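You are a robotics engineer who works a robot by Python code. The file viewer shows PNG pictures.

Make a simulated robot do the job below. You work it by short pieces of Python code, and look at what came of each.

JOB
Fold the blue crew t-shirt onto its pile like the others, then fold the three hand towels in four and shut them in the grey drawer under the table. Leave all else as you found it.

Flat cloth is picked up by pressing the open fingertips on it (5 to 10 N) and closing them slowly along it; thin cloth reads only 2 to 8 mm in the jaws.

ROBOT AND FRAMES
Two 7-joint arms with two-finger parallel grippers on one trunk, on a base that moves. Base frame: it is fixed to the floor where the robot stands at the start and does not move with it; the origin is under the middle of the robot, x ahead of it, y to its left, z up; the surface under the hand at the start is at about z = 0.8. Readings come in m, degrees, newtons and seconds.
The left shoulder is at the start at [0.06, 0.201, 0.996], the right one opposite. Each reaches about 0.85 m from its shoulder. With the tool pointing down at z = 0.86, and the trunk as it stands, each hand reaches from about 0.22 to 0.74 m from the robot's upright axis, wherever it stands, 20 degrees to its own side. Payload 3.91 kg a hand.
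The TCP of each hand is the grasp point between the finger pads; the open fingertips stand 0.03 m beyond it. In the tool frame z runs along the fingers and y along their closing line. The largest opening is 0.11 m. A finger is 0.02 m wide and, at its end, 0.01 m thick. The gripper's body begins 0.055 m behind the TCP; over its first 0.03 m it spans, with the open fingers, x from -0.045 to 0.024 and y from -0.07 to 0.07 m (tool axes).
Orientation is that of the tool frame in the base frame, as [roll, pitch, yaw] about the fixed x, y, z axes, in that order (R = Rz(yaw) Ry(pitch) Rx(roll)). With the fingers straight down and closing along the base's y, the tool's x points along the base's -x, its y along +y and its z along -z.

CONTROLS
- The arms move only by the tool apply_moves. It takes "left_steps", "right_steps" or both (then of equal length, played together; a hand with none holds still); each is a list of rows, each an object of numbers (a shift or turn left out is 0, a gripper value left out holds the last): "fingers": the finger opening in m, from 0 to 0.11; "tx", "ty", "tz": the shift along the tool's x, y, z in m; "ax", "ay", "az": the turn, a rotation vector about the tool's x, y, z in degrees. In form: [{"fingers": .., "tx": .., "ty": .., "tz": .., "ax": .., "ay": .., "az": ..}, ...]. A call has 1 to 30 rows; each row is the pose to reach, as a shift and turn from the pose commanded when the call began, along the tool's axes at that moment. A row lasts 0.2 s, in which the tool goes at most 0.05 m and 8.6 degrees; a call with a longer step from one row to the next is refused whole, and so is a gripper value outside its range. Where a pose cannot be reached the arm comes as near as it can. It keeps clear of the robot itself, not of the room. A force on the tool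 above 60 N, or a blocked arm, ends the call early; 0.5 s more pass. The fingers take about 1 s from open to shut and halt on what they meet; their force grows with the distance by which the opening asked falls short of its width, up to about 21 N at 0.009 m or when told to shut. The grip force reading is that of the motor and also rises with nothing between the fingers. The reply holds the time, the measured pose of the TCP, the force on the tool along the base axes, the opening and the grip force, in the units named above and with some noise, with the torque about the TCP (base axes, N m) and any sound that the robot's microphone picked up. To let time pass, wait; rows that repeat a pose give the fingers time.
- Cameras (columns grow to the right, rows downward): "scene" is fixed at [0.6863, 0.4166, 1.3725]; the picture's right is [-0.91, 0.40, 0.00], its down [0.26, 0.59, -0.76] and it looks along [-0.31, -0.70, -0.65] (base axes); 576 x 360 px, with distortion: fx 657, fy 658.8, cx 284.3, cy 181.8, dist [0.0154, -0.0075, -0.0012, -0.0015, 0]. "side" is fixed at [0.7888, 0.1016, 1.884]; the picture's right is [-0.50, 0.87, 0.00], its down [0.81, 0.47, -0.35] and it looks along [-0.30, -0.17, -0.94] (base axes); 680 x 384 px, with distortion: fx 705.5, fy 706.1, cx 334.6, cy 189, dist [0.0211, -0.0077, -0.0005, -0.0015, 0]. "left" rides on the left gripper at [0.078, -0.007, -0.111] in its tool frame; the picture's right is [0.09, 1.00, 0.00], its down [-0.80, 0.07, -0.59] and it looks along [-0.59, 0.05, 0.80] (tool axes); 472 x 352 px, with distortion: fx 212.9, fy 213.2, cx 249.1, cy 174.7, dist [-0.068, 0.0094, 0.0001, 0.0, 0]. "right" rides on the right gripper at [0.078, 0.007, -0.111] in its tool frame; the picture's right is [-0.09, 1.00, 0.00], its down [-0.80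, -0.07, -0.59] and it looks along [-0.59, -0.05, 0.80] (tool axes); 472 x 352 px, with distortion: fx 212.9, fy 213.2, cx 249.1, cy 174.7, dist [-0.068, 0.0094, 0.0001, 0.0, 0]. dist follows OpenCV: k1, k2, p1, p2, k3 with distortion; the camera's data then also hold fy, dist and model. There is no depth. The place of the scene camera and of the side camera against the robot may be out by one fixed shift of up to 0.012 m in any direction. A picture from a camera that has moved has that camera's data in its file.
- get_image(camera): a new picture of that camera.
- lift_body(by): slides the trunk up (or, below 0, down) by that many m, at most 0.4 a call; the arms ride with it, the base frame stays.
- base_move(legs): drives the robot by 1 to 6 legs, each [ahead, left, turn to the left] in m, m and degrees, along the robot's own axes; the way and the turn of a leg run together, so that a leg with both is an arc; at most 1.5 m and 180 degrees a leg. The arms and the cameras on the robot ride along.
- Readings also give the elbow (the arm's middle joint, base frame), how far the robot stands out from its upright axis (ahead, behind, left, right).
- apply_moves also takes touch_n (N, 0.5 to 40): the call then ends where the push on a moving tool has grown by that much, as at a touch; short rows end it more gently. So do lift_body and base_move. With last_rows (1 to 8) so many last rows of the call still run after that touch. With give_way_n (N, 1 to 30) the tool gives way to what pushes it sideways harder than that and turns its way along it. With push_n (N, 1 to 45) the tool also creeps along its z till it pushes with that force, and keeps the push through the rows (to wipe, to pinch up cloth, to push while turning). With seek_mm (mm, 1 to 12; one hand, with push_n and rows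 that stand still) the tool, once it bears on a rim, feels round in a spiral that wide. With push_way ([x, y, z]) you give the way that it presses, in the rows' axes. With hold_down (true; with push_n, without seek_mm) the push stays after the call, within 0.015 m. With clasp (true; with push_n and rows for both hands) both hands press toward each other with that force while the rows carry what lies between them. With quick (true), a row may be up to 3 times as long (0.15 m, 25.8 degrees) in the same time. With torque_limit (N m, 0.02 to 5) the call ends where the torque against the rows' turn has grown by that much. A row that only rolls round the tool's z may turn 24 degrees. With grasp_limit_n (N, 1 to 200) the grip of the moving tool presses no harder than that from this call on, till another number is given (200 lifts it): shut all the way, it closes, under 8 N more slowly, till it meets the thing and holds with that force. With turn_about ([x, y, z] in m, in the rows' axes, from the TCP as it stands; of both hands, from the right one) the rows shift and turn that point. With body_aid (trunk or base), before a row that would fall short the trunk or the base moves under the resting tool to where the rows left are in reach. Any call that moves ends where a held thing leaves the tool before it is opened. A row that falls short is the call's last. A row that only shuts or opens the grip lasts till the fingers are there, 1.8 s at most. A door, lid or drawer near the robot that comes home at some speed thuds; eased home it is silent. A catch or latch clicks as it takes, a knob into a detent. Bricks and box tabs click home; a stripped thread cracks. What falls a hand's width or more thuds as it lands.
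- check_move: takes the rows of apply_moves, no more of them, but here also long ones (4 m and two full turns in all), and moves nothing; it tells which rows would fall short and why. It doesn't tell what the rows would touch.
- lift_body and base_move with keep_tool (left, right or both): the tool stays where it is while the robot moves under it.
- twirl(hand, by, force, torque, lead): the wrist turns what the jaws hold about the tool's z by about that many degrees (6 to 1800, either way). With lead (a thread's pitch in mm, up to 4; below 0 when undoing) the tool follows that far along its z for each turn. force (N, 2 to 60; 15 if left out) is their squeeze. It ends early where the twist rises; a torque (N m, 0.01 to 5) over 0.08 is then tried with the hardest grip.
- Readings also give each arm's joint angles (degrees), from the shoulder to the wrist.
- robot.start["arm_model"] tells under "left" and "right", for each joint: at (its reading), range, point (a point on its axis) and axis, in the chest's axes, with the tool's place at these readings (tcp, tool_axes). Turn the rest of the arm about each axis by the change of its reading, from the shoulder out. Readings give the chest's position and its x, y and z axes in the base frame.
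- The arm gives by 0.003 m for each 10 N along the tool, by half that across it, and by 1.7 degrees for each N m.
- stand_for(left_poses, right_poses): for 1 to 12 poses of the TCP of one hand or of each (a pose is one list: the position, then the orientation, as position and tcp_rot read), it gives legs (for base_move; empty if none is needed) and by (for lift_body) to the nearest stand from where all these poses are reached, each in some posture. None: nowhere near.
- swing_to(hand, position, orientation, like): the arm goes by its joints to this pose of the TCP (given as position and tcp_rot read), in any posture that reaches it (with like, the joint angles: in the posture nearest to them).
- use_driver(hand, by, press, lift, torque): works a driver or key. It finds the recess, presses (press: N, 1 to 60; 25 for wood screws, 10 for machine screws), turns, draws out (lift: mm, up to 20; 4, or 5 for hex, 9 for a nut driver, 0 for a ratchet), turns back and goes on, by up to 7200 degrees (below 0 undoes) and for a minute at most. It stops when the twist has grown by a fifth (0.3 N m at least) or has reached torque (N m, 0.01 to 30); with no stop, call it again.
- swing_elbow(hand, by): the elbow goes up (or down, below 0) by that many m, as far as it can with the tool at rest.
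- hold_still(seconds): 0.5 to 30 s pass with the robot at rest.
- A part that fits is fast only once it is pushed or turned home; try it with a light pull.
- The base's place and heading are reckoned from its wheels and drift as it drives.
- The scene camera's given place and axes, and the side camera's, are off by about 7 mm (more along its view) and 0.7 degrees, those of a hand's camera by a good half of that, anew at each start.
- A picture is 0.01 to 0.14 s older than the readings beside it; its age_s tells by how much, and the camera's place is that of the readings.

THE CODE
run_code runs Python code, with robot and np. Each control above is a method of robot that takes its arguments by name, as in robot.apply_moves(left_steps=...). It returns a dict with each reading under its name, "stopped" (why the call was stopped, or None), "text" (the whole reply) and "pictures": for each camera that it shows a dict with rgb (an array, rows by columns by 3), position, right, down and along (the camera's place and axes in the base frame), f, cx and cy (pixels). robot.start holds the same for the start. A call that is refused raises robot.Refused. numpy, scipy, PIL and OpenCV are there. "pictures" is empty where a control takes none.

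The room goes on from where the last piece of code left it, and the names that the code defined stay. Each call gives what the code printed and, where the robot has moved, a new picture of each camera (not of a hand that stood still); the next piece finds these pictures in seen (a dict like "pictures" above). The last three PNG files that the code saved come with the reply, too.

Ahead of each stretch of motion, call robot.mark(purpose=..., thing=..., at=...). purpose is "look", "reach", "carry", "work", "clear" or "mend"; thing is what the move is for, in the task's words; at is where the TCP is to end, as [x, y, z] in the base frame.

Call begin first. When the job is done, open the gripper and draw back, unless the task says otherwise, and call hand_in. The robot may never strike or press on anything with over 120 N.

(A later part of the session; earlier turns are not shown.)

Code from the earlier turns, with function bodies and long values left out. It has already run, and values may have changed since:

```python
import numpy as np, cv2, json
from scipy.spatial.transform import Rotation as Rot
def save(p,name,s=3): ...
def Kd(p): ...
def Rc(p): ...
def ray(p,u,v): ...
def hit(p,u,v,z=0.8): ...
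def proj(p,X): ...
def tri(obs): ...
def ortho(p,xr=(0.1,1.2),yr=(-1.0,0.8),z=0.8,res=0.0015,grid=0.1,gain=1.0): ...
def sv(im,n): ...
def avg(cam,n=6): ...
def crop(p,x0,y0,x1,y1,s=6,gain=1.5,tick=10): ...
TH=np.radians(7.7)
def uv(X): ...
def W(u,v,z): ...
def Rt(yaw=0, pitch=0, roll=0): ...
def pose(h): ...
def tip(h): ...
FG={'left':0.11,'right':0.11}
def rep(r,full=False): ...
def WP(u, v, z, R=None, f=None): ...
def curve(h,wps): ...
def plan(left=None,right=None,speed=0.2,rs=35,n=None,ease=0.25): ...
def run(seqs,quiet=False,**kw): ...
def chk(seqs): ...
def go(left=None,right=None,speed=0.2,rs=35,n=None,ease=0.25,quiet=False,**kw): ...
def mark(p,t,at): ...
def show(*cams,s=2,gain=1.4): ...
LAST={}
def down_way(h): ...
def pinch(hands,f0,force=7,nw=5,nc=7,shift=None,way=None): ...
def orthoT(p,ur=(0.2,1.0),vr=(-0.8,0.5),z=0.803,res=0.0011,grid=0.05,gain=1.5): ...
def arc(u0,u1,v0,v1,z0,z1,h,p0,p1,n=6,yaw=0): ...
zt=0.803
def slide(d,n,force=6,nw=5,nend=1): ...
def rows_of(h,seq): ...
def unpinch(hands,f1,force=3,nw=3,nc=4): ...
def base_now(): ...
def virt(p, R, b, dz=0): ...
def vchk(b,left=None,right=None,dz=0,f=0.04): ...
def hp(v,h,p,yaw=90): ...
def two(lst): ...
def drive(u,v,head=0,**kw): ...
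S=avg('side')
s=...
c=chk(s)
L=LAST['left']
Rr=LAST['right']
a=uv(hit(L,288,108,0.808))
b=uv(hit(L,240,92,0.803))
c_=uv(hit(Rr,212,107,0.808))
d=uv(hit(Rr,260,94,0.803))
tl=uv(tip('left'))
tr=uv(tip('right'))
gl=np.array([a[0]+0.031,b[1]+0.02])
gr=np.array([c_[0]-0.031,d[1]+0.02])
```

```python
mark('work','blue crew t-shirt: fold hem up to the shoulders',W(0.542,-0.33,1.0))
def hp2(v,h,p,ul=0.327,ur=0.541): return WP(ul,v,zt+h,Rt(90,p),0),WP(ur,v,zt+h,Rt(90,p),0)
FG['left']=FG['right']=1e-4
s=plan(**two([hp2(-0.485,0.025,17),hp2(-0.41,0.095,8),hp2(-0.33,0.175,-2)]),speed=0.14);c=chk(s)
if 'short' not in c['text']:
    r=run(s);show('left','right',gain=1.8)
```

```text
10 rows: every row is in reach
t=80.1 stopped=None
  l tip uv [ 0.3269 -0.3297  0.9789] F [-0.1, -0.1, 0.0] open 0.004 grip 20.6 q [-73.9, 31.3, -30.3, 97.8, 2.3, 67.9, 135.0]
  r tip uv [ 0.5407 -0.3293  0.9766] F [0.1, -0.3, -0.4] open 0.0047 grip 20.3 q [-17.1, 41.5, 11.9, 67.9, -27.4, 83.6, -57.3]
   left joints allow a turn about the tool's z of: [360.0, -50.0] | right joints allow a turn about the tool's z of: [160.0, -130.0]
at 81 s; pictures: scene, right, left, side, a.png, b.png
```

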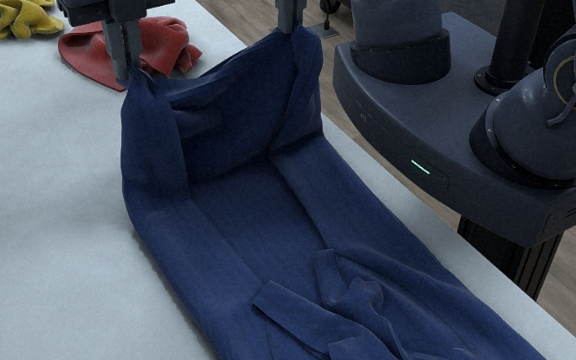

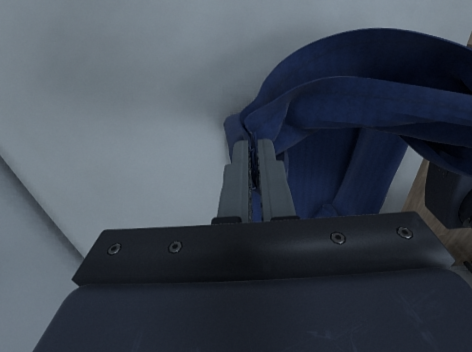

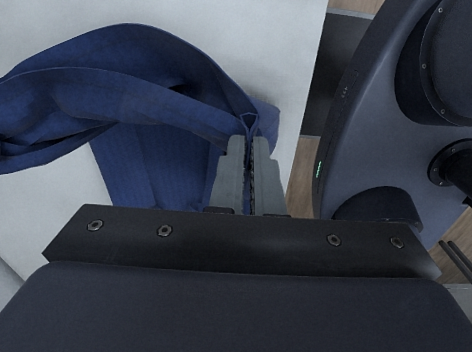

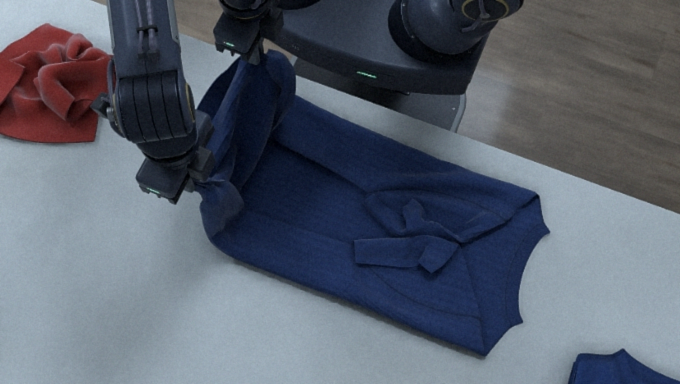

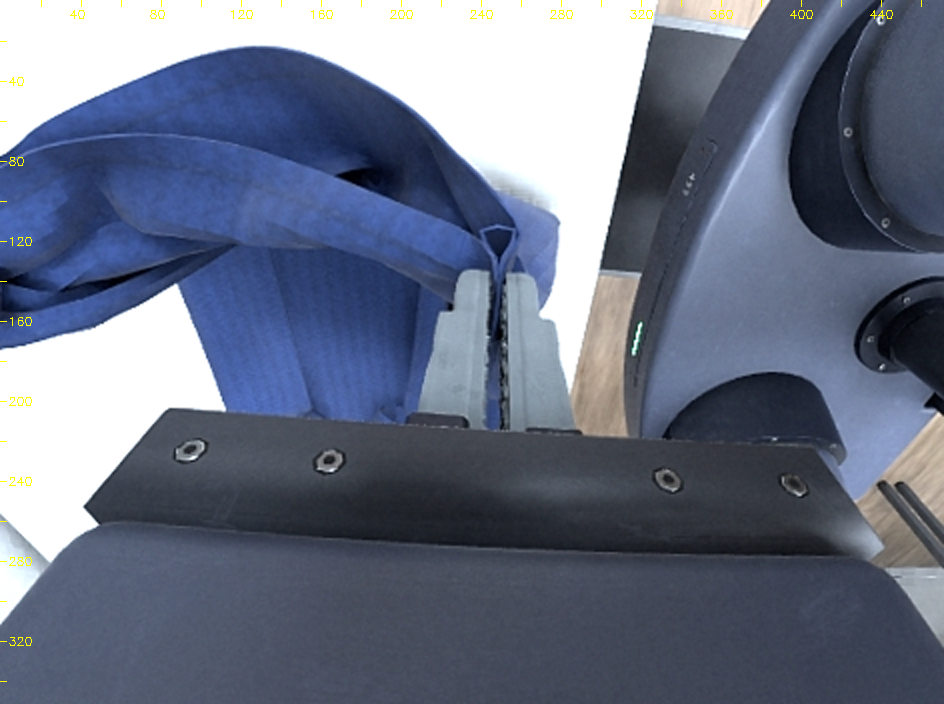

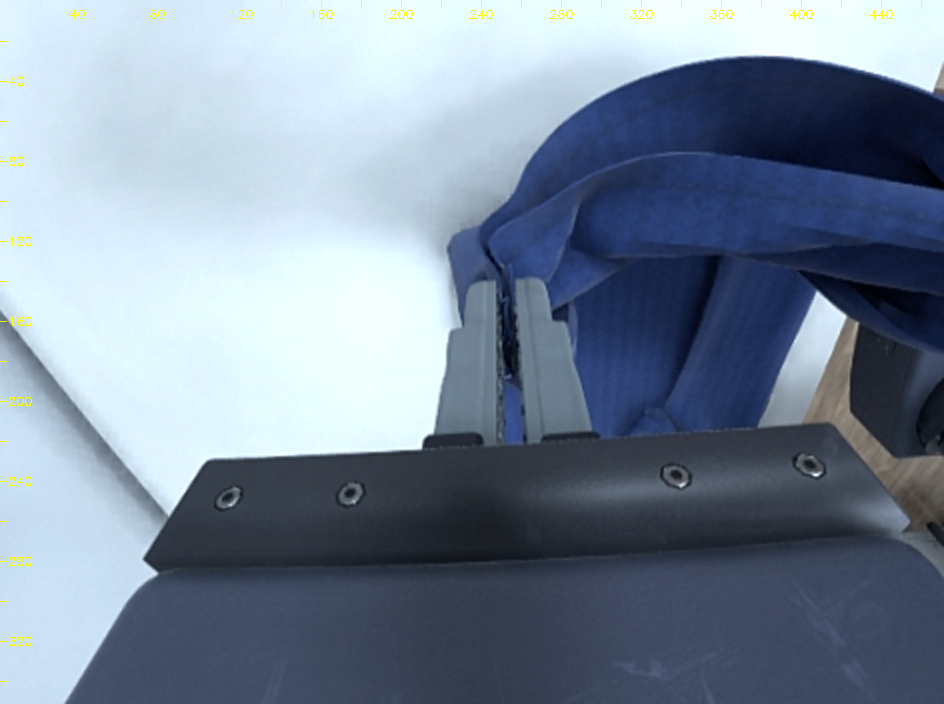

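```python
Sc=avg('scene');S=avg('side')
sv(crop(Sc,90,0,360,260,5,3,10),'a.png');sv(crop(S,150,20,340,280,5,3,10),'b.png');sv(np.hstack([crop(LAST['left'],150,20,300,200,5,2.4),crop(LAST['right'],200,20,350,200,5,3.2)]),'c.png')
```

```text
at 81 s; pictures: a.png, b.png, c.png
```

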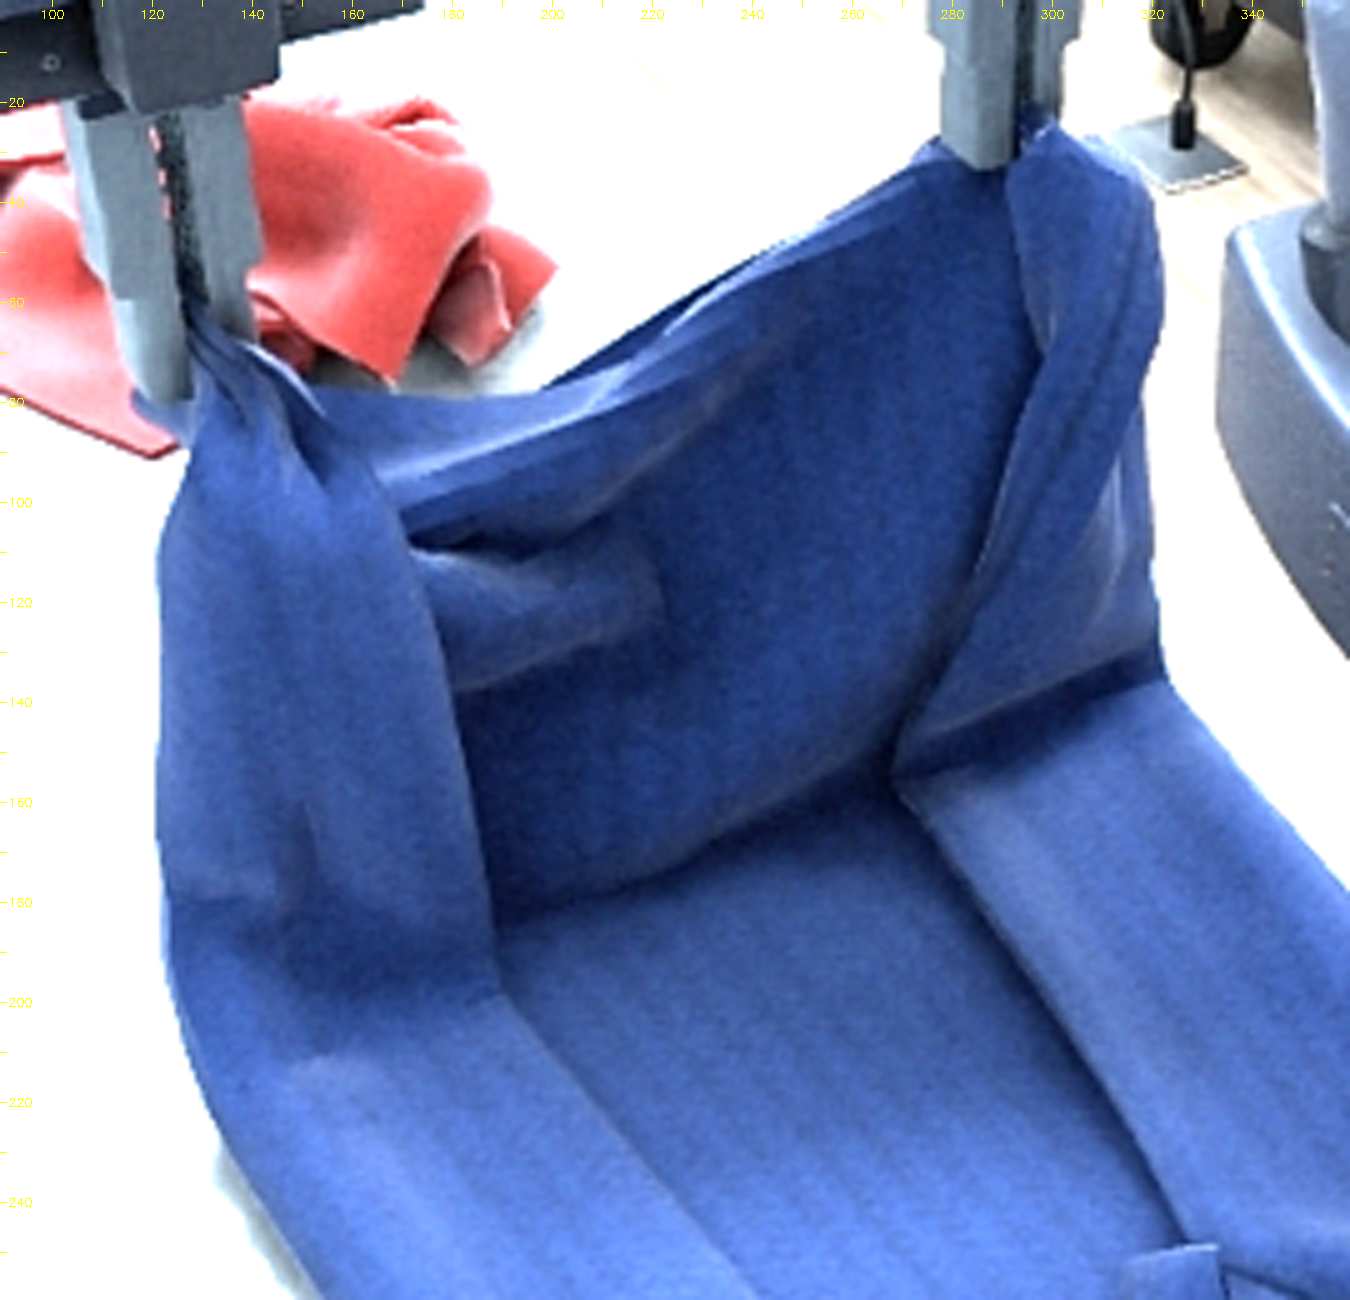

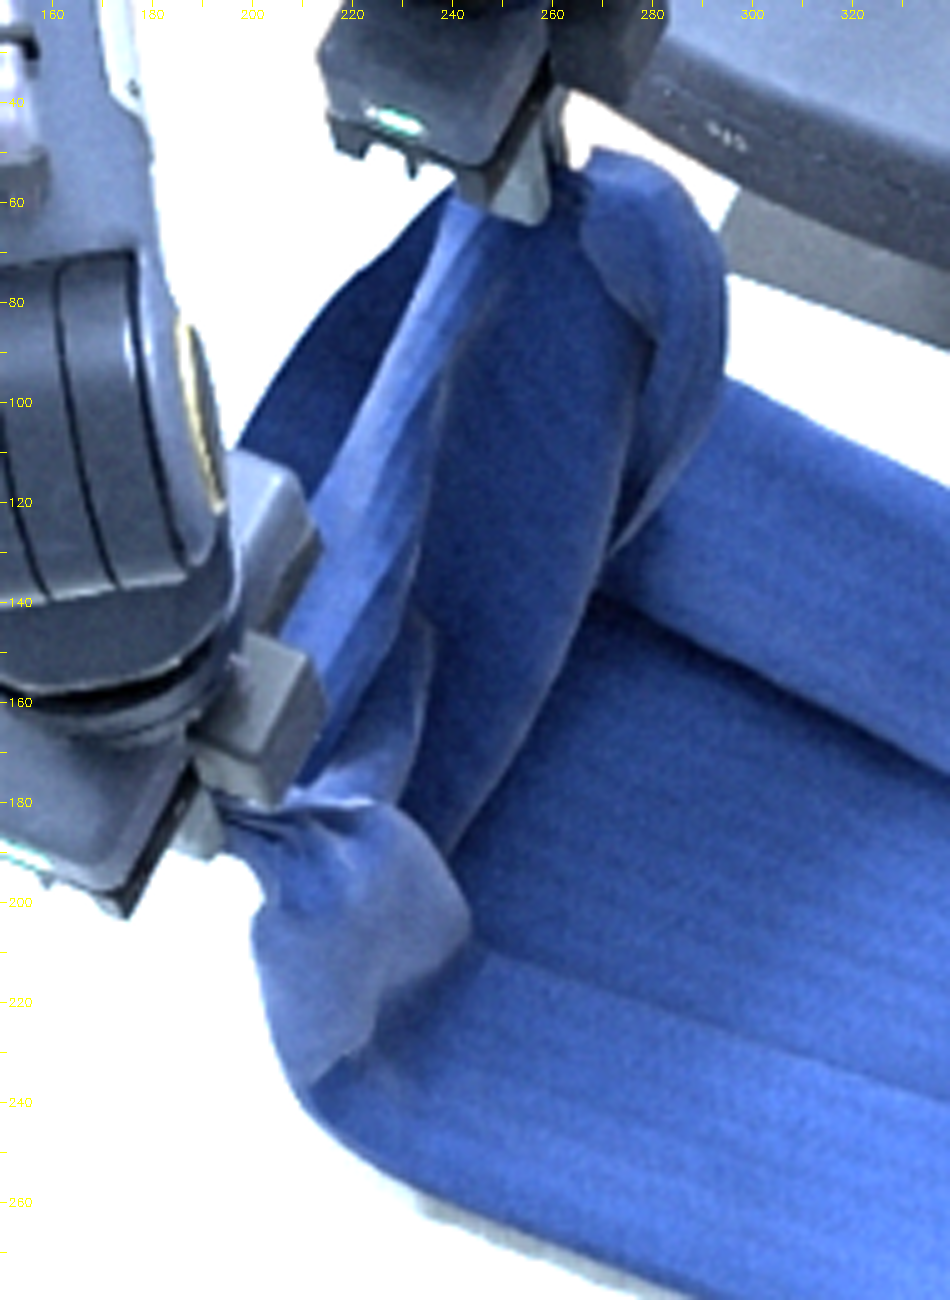

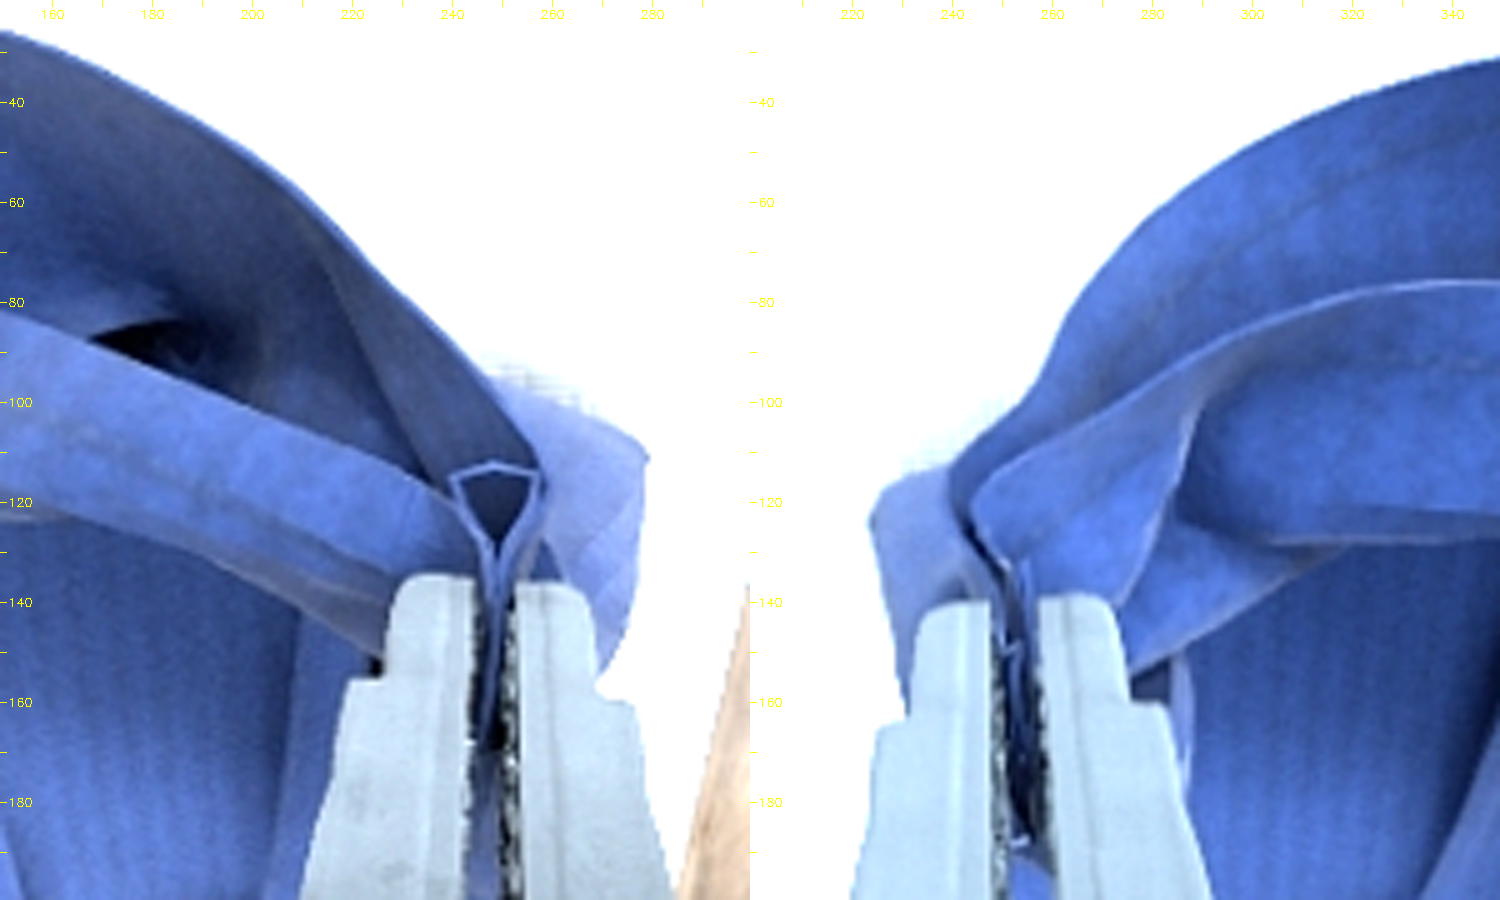

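```python
FG['left']=FG['right']=1e-4
s=plan(**two([hp2(-0.315,0.195,-4,0.303,0.566)]),speed=0.07);c=chk(s)
if 'short' not in c['text']:
    r=run(s);show('left','right',gain=1.8)
```

```text
3 rows: every row is in reach
t=82.7 stopped=None
  l tip uv [ 0.3032 -0.3147  0.9979] F [0.3, -0.2, -0.1] open 0.004 grip 20.8 q [-76.9, 24.4, -30.8, 102.1, 1.4, 68.4, 137.0]
  r tip uv [ 0.5667 -0.3153  0.9975] F [-0.1, -0.4, -0.5] open 0.0047 grip 21.1 q [-20.3, 46.4, 11.0, 56.8, -29.4, 89.6, -58.3]
   left joints allow a turn about the tool's z of: [360.0, -60.0] | right joints allow a turn about the tool's z of: [190.0, -120.0]
at 83 s; pictures: scene, right, left, side, a.png, b.png
```

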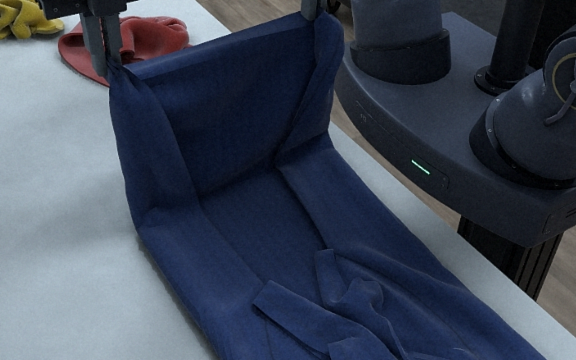

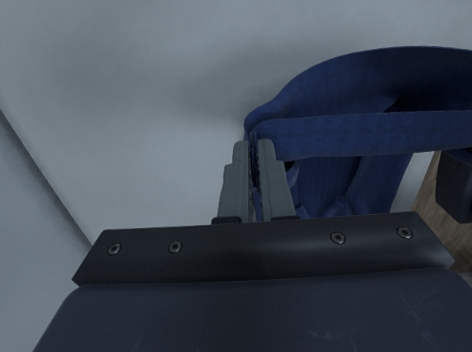

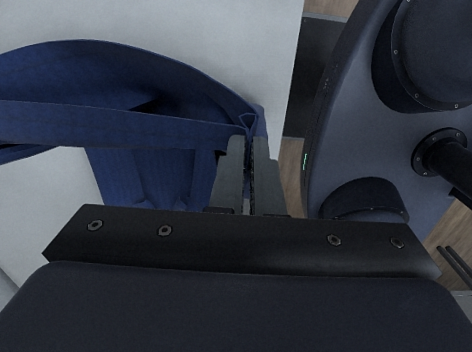

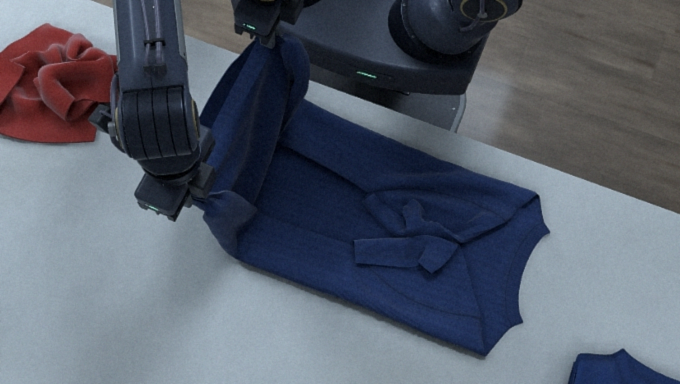

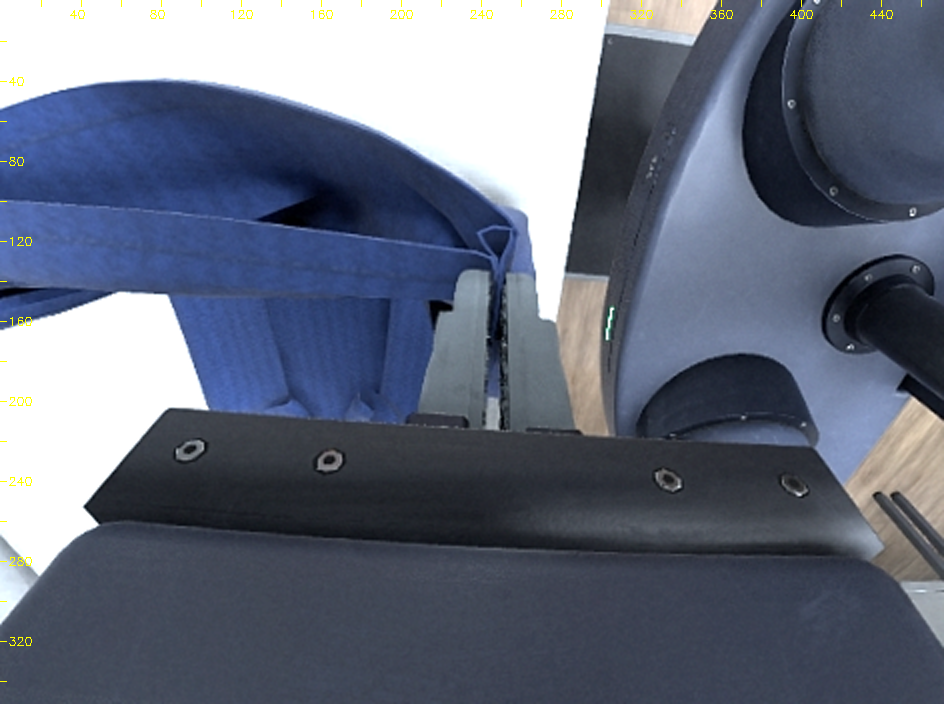

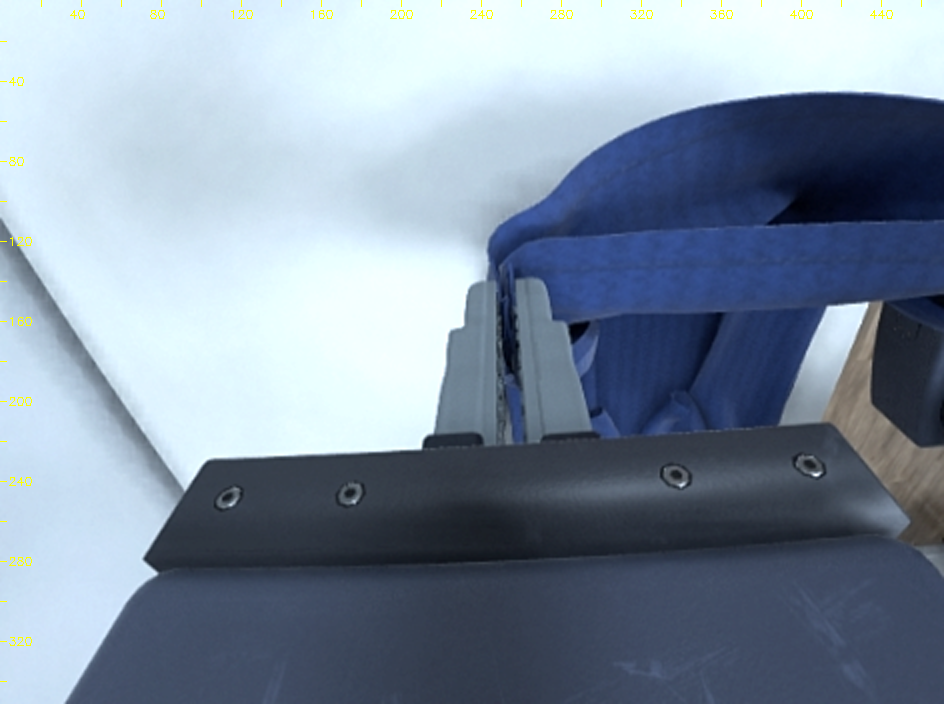

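```python
mark('work','blue crew t-shirt: fold hem up to the shoulders',W(0.566,-0.11,1.03))
o,h=base_now();b=uv(o)
r=drive(0.015,b[1]+0.205)
S=avg('side');sv(orthoT(S,gain=2),'c.png')
```

```text
t=85.2 stopped=None
  l tip uv [ 0.3057 -0.1091  0.9975] F [0.0, 0.1, -0.2] open 0.004 grip 20.9 q [-76.9, 24.4, -30.8, 102.2, 1.4, 68.3, 137.0]
  r tip uv [ 0.5692 -0.1115  0.9977] F [-0.3, -0.2, -0.4] open 0.0047 grip 20.5 q [-20.3, 46.3, 11.1, 56.9, -29.4, 89.6, -58.4]
  base uv [ 0.0132 -0.0525  0.    ] head -0.4999999999999991
at 86 s; pictures: scene, right, left, side, c.png
```

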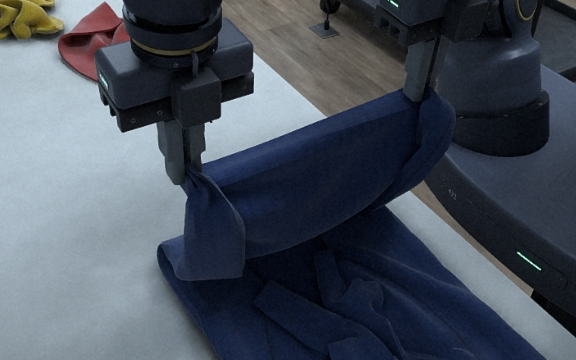

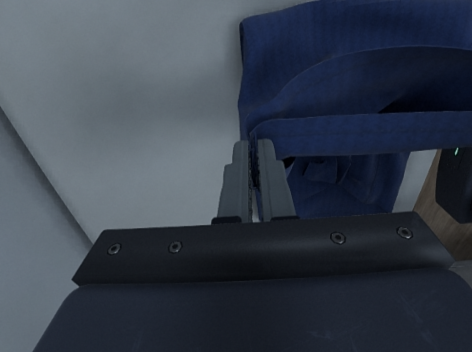

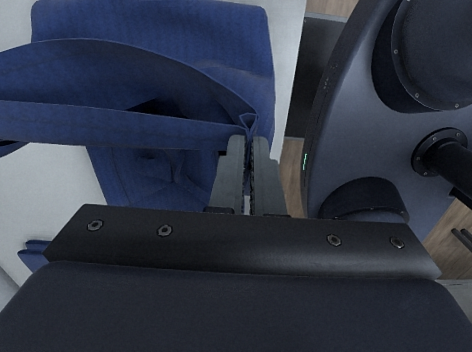

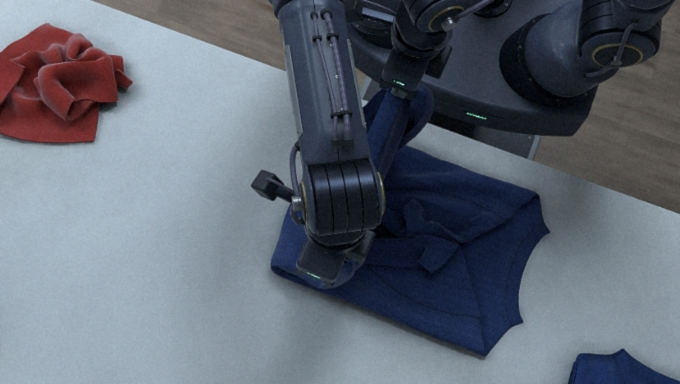

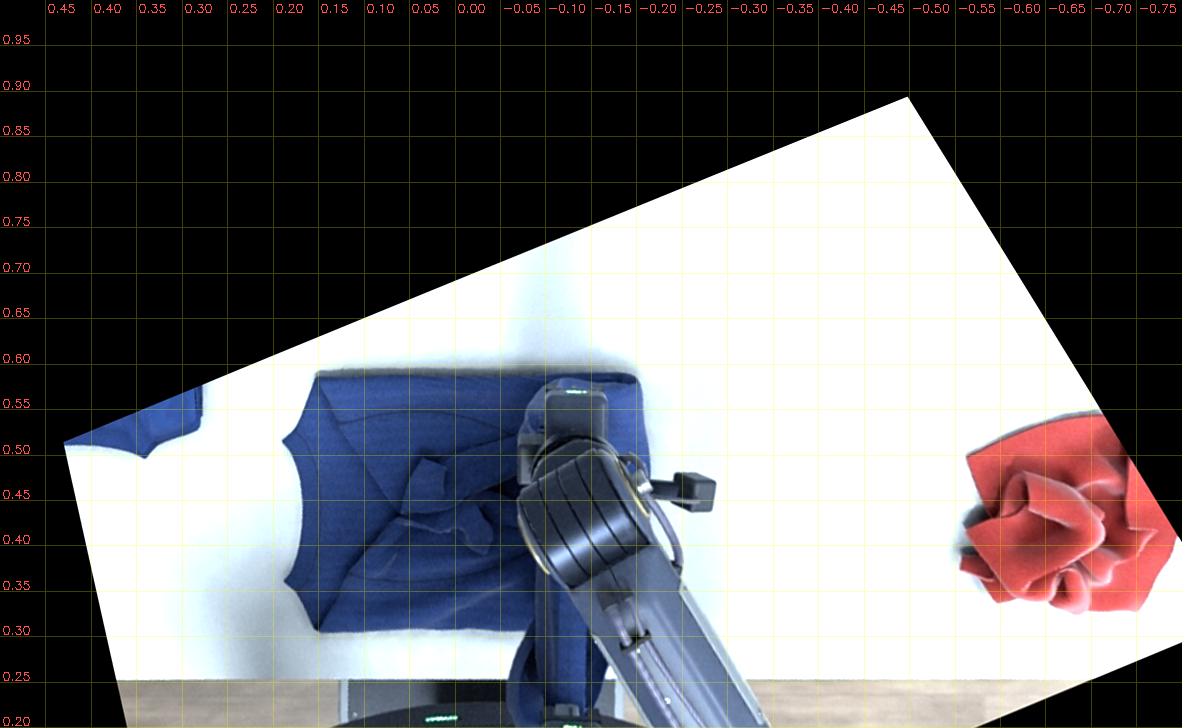

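```python
r=drive(0.018,0.085,keep_tool='both')
FG['left']=FG['right']=1e-4
s=plan(**two([hp2(-0.03,0.15,-14,0.305,0.566),hp2(0.04,0.09,-28,0.307,0.566),hp2(0.112,0.03,-42,0.308,0.565)]),speed=0.12);c=chk(s)
if 'short' not in c['text']:
    r=run(s);show('left','right',gain=1.8)
    S=avg('side');sv(orthoT(S,gain=2),'c.png')
```

```text
t=89.6 stopped=None
  l tip uv [ 0.3052 -0.1138  0.9973] F [0.2, 0.0, -0.2] open 0.004 grip 21.4 q [-77.7, 44.1, -24.8, 79.1, 8.6, 73.6, 144.0]
  r tip uv [ 0.5685 -0.1149  0.9977] F [-0.3, -0.2, -0.6] open 0.0047 grip 20.3 q [-6.4, 35.1, 9.3, 66.7, -29.0, 85.3, -71.5]
  base uv [0.0145 0.0798 0.    ] head 0.10000000000000014
14 rows: every row is in reach
t=94.2 stopped=None
  l tip uv [0.3079 0.1123 0.8326] F [0.1, -0.4, 0.1] open 0.004 grip 21.1 q [-4.8, 25.4, -0.4, 138.6, 58.7, 26.0, 38.7]
  r tip uv [0.5651 0.1134 0.8329] F [-0.2, -0.7, 0.1] open 0.0047 grip 20.5 q [-37.5, 85.6, -1.5, 32.6, -45.1, 104.1, -46.6]
   left joints allow a turn about the tool's z of: [330.0, -140.0] | right joints allow a turn about the tool's z of: [220.0, -130.0]
at 94 s; pictures: scene, right, left, side, a.png, b.png, c.png
```

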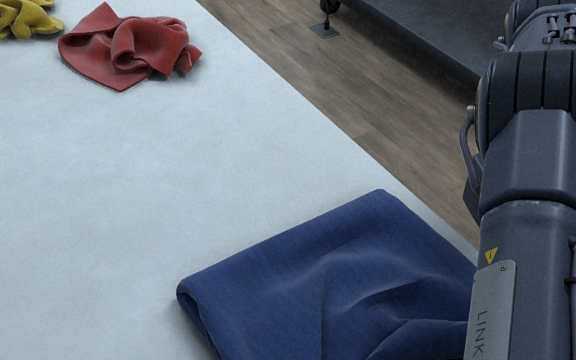

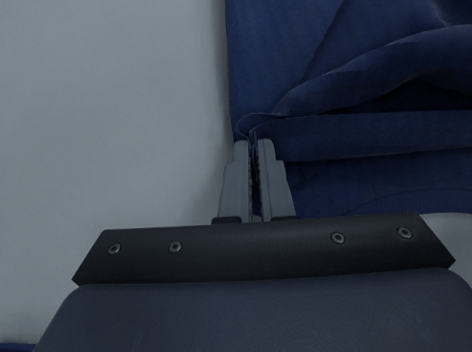

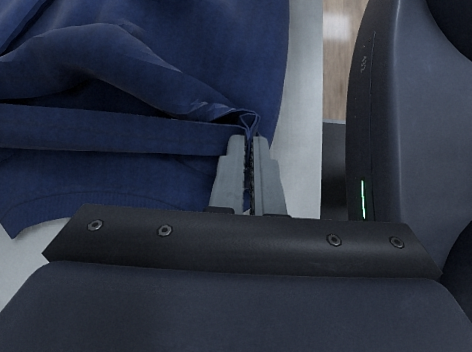

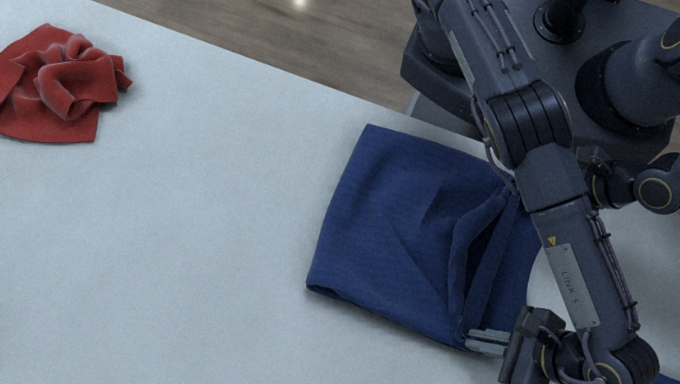

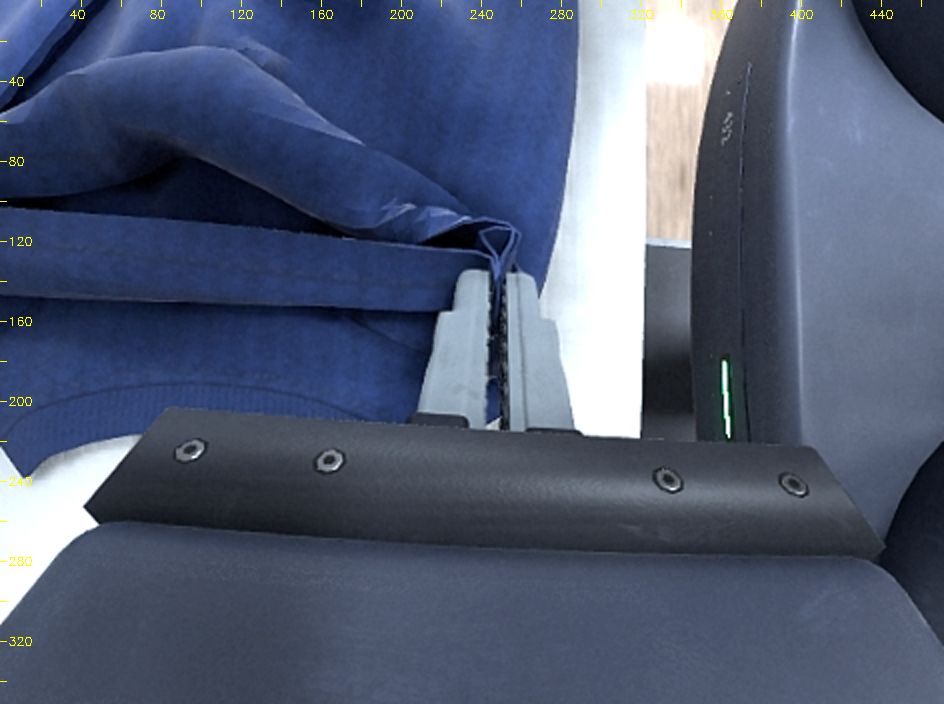

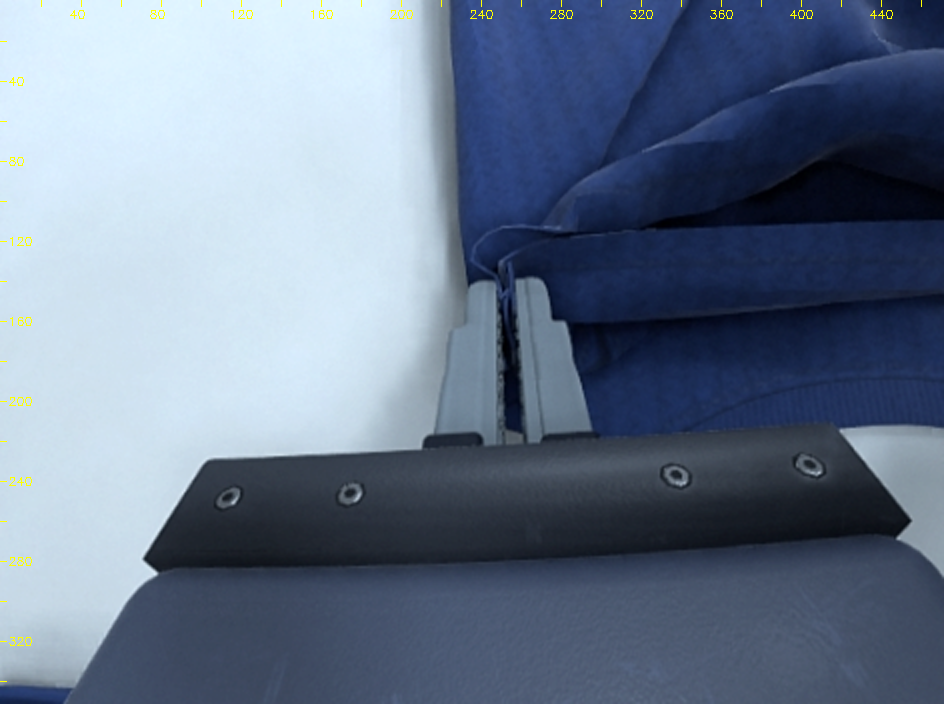

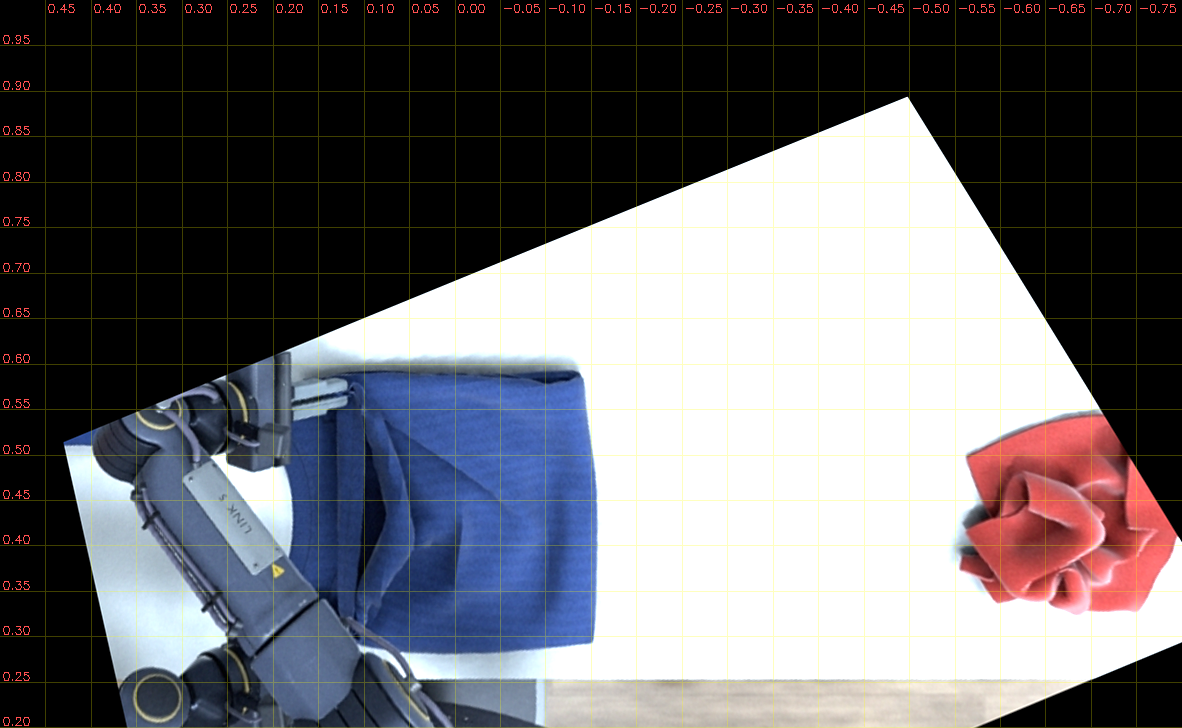

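```python
def hp3(v,h,p,ul=0.325,ur=0.545): return WP(ul,v,zt+h,Rt(90,p),0),WP(ur,v,zt+h,Rt(90,p),0)
def pair(u,v,z,yaw,p,w=0.1):
    # yaw 90: left hand near, right hand far; yaw 0: left hand on the left
    a=np.radians(yaw);d=np.array([-np.sin(a),np.cos(a)])*w
    return WP(u+d[0],v+d[1],z,Rt(yaw,p),0),WP(u-d[0],v-d[1],z,Rt(yaw,p),0)
seq=[hp3(0.112,0.03,-42,0.308,0.565),hp3(0.135,0.02,-52,0.308,0.565),hp3(0.135,0.0,-50),pair(0.435,0.08,0.88,90,-35),pair(0.435,0.0,1.0,90,-10),pair(0.435,-0.05,1.1,90,10),pair(0.44,0.05,1.2,75,20),pair(0.5,0.2,1.22,45,35),pair(0.65,0.36,1.22,15,50),pair(0.82,0.42,1.2,3,60),pair(0.67,0.41,1.03,3,63),pair(0.52,0.40,0.87,3,65)]
for vr in(0.2,0.26,0.32):
    t=vchk((0.015,vr,0),**two(seq));print(t[420:1200])
```

```text
(0.015, 0.2, 0) left hand would fall short: row 6, 7, 8 (row 6: the arm would meet the other arm; short by 0.113 m and 19.0 degrees; another posture of the arm reaches the last pose; with body_aid the robot looks for a place from which the rows are in reach)
right hand would fall short: row 7, 10, 11 (row 7: the arm would meet the other arm; short by 0.082 m and 12.0 degrees; the last pose is in reach with the trunk moved by -0.1 m;
 with body_aid the robot looks for a place from which the rows are in reach)
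(0.015, 0.26, 0) left hand would fall short: row 5, 6, 7, 8 (row 5: the arm would meet the other arm; short by 0.032 m and 5.0 degrees; another posture of the arm reaches the last pose; with body_aid the robot looks for a place from which the rows are in reach)
right hand would fall short: row 7, 10 (row 7: the arm would meet the other arm; short by 0.052 m and 8.0 degrees; the last pose is in reach with the trunk moved by -0.1 m; wi
th body_aid the robot looks for a place from which the rows are in reach)
(0.015, 0.32, 0) left hand would fall short: row 5, 6, 7, 8 (row 5: the arm would meet the other arm; short by 0.053 m and 8.0 degrees; another posture of the arm reaches the last pose; with body_aid the robot looks for a place from which the rows are in reach)
right hand would fall short: row 7, 10 (row 7: the arm would meet the other arm; short by 0.082 m and 12.0 degrees; another posture of the arm reaches the last pose; with body
_aid the robot looks for a place from which the rows are in reach)
at 94 s; pictures: scene, side
```

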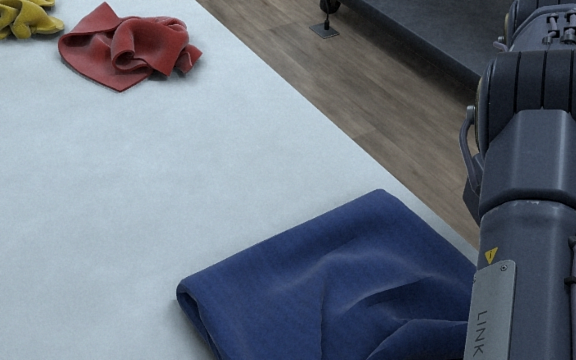

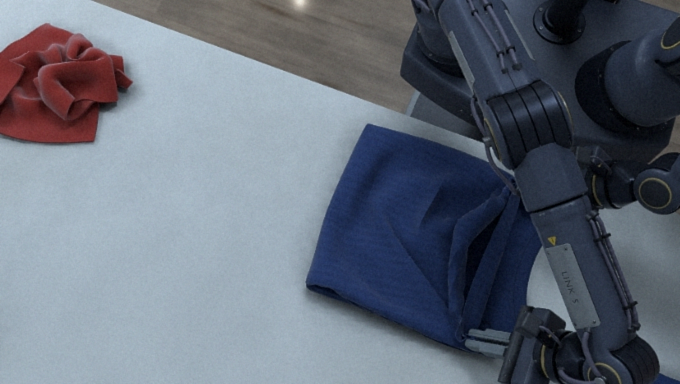

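```python
seq=[hp3(0.112,0.03,-42,0.308,0.565),hp3(0.135,0.02,-52,0.308,0.565),hp3(0.135,0.0,-50),pair(0.435,0.12,0.88,90,-40),pair(0.435,0.11,1.0,86,-25),pair(0.44,0.13,1.1,75,-10),pair(0.46,0.18,1.18,58,8),pair(0.52,0.26,1.22,35,30),pair(0.65,0.36,1.22,15,50),pair(0.80,0.42,1.18,3,62),pair(0.67,0.41,1.03,3,63),pair(0.52,0.40,0.87,3,65)]
for vr in(0.24,0.3,0.36):
    t=vchk((0.015,vr,0),**two(seq));print(t[420:1200])
t=vchk((0.015,0.3,0),dz=0.1,**two(seq))
```

```text
(0.015, 0.24, 0) left hand would fall short: row 6, 7 (row 6: the arm would meet the other arm; short by 0.04 m and 7.0 degrees; another posture of the arm reaches the last pose; with body_aid the robot looks for a place from which the rows are in reach)
right hand would fall short: row 10 (row 10: joint 4 at its end (1 is at the shoulder); short by 0.007 m and 1.0 degrees; the last pose is in reach with the trunk moved by -0.1 m; wi
th body_aid the robot looks for a place from which the rows are in reach)
(0.015, 0.3, 0) left hand would fall short: row 6, 7, 12 (row 6: the arm would meet the other arm; short by 0.052 m and 9.0 degrees; another posture of the arm reaches the last pose; with body_aid the robot looks for a place from which the rows are in reach)

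(0.015, 0.36, 0) left hand would fall short: row 6, 7, 8 (row 6: the arm would meet the other arm; short by 0.051 m and 9.0 degrees; another posture of the arm reaches the last pose; with body_aid the robot looks for a place from which the rows are in reach)

(0.015, 0.3, 0) every row is in reach
at 94 s; pictures: scene, side
```

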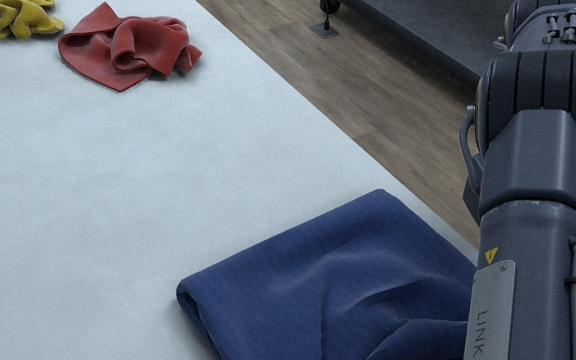

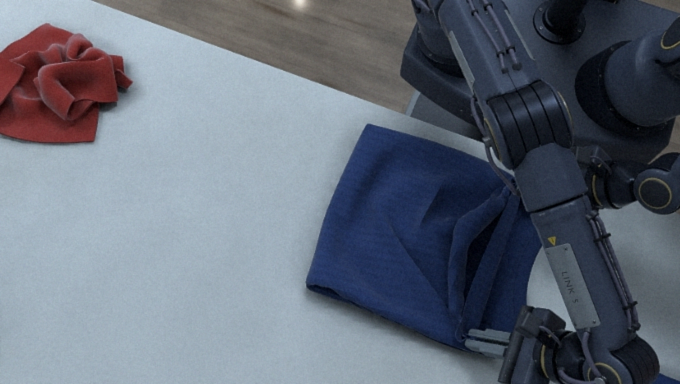

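```python
mark('work','blue crew t-shirt: lay hem on the shoulders',W(0.565,0.16,0.84))
r=drive(0.015,0.29,keep_tool='both')
show('left','right',gain=1.8)
S=avg('side');sv(orthoT(S,gain=2),'c.png')
```

```text
t=99.2 stopped=None
  l tip uv [0.3087 0.113  0.833 ] F [-0.3, -0.9, 0.0] open 0.004 grip 20.6 q [-26.9, 47.4, 19.1, 120.8, 100.2, 3.2, 28.4]
  r tip uv [0.5647 0.1123 0.8333] F [0.0, -0.5, 0.2] open 0.0047 grip 20.4 q [-23.8, 60.4, -7.4, 74.1, -51.4, 80.1, -45.1]
  base uv [0.0177 0.2975 0.    ] head -0.4999999999999991
at 99 s; pictures: scene, side, a.png, b.png, c.png
```

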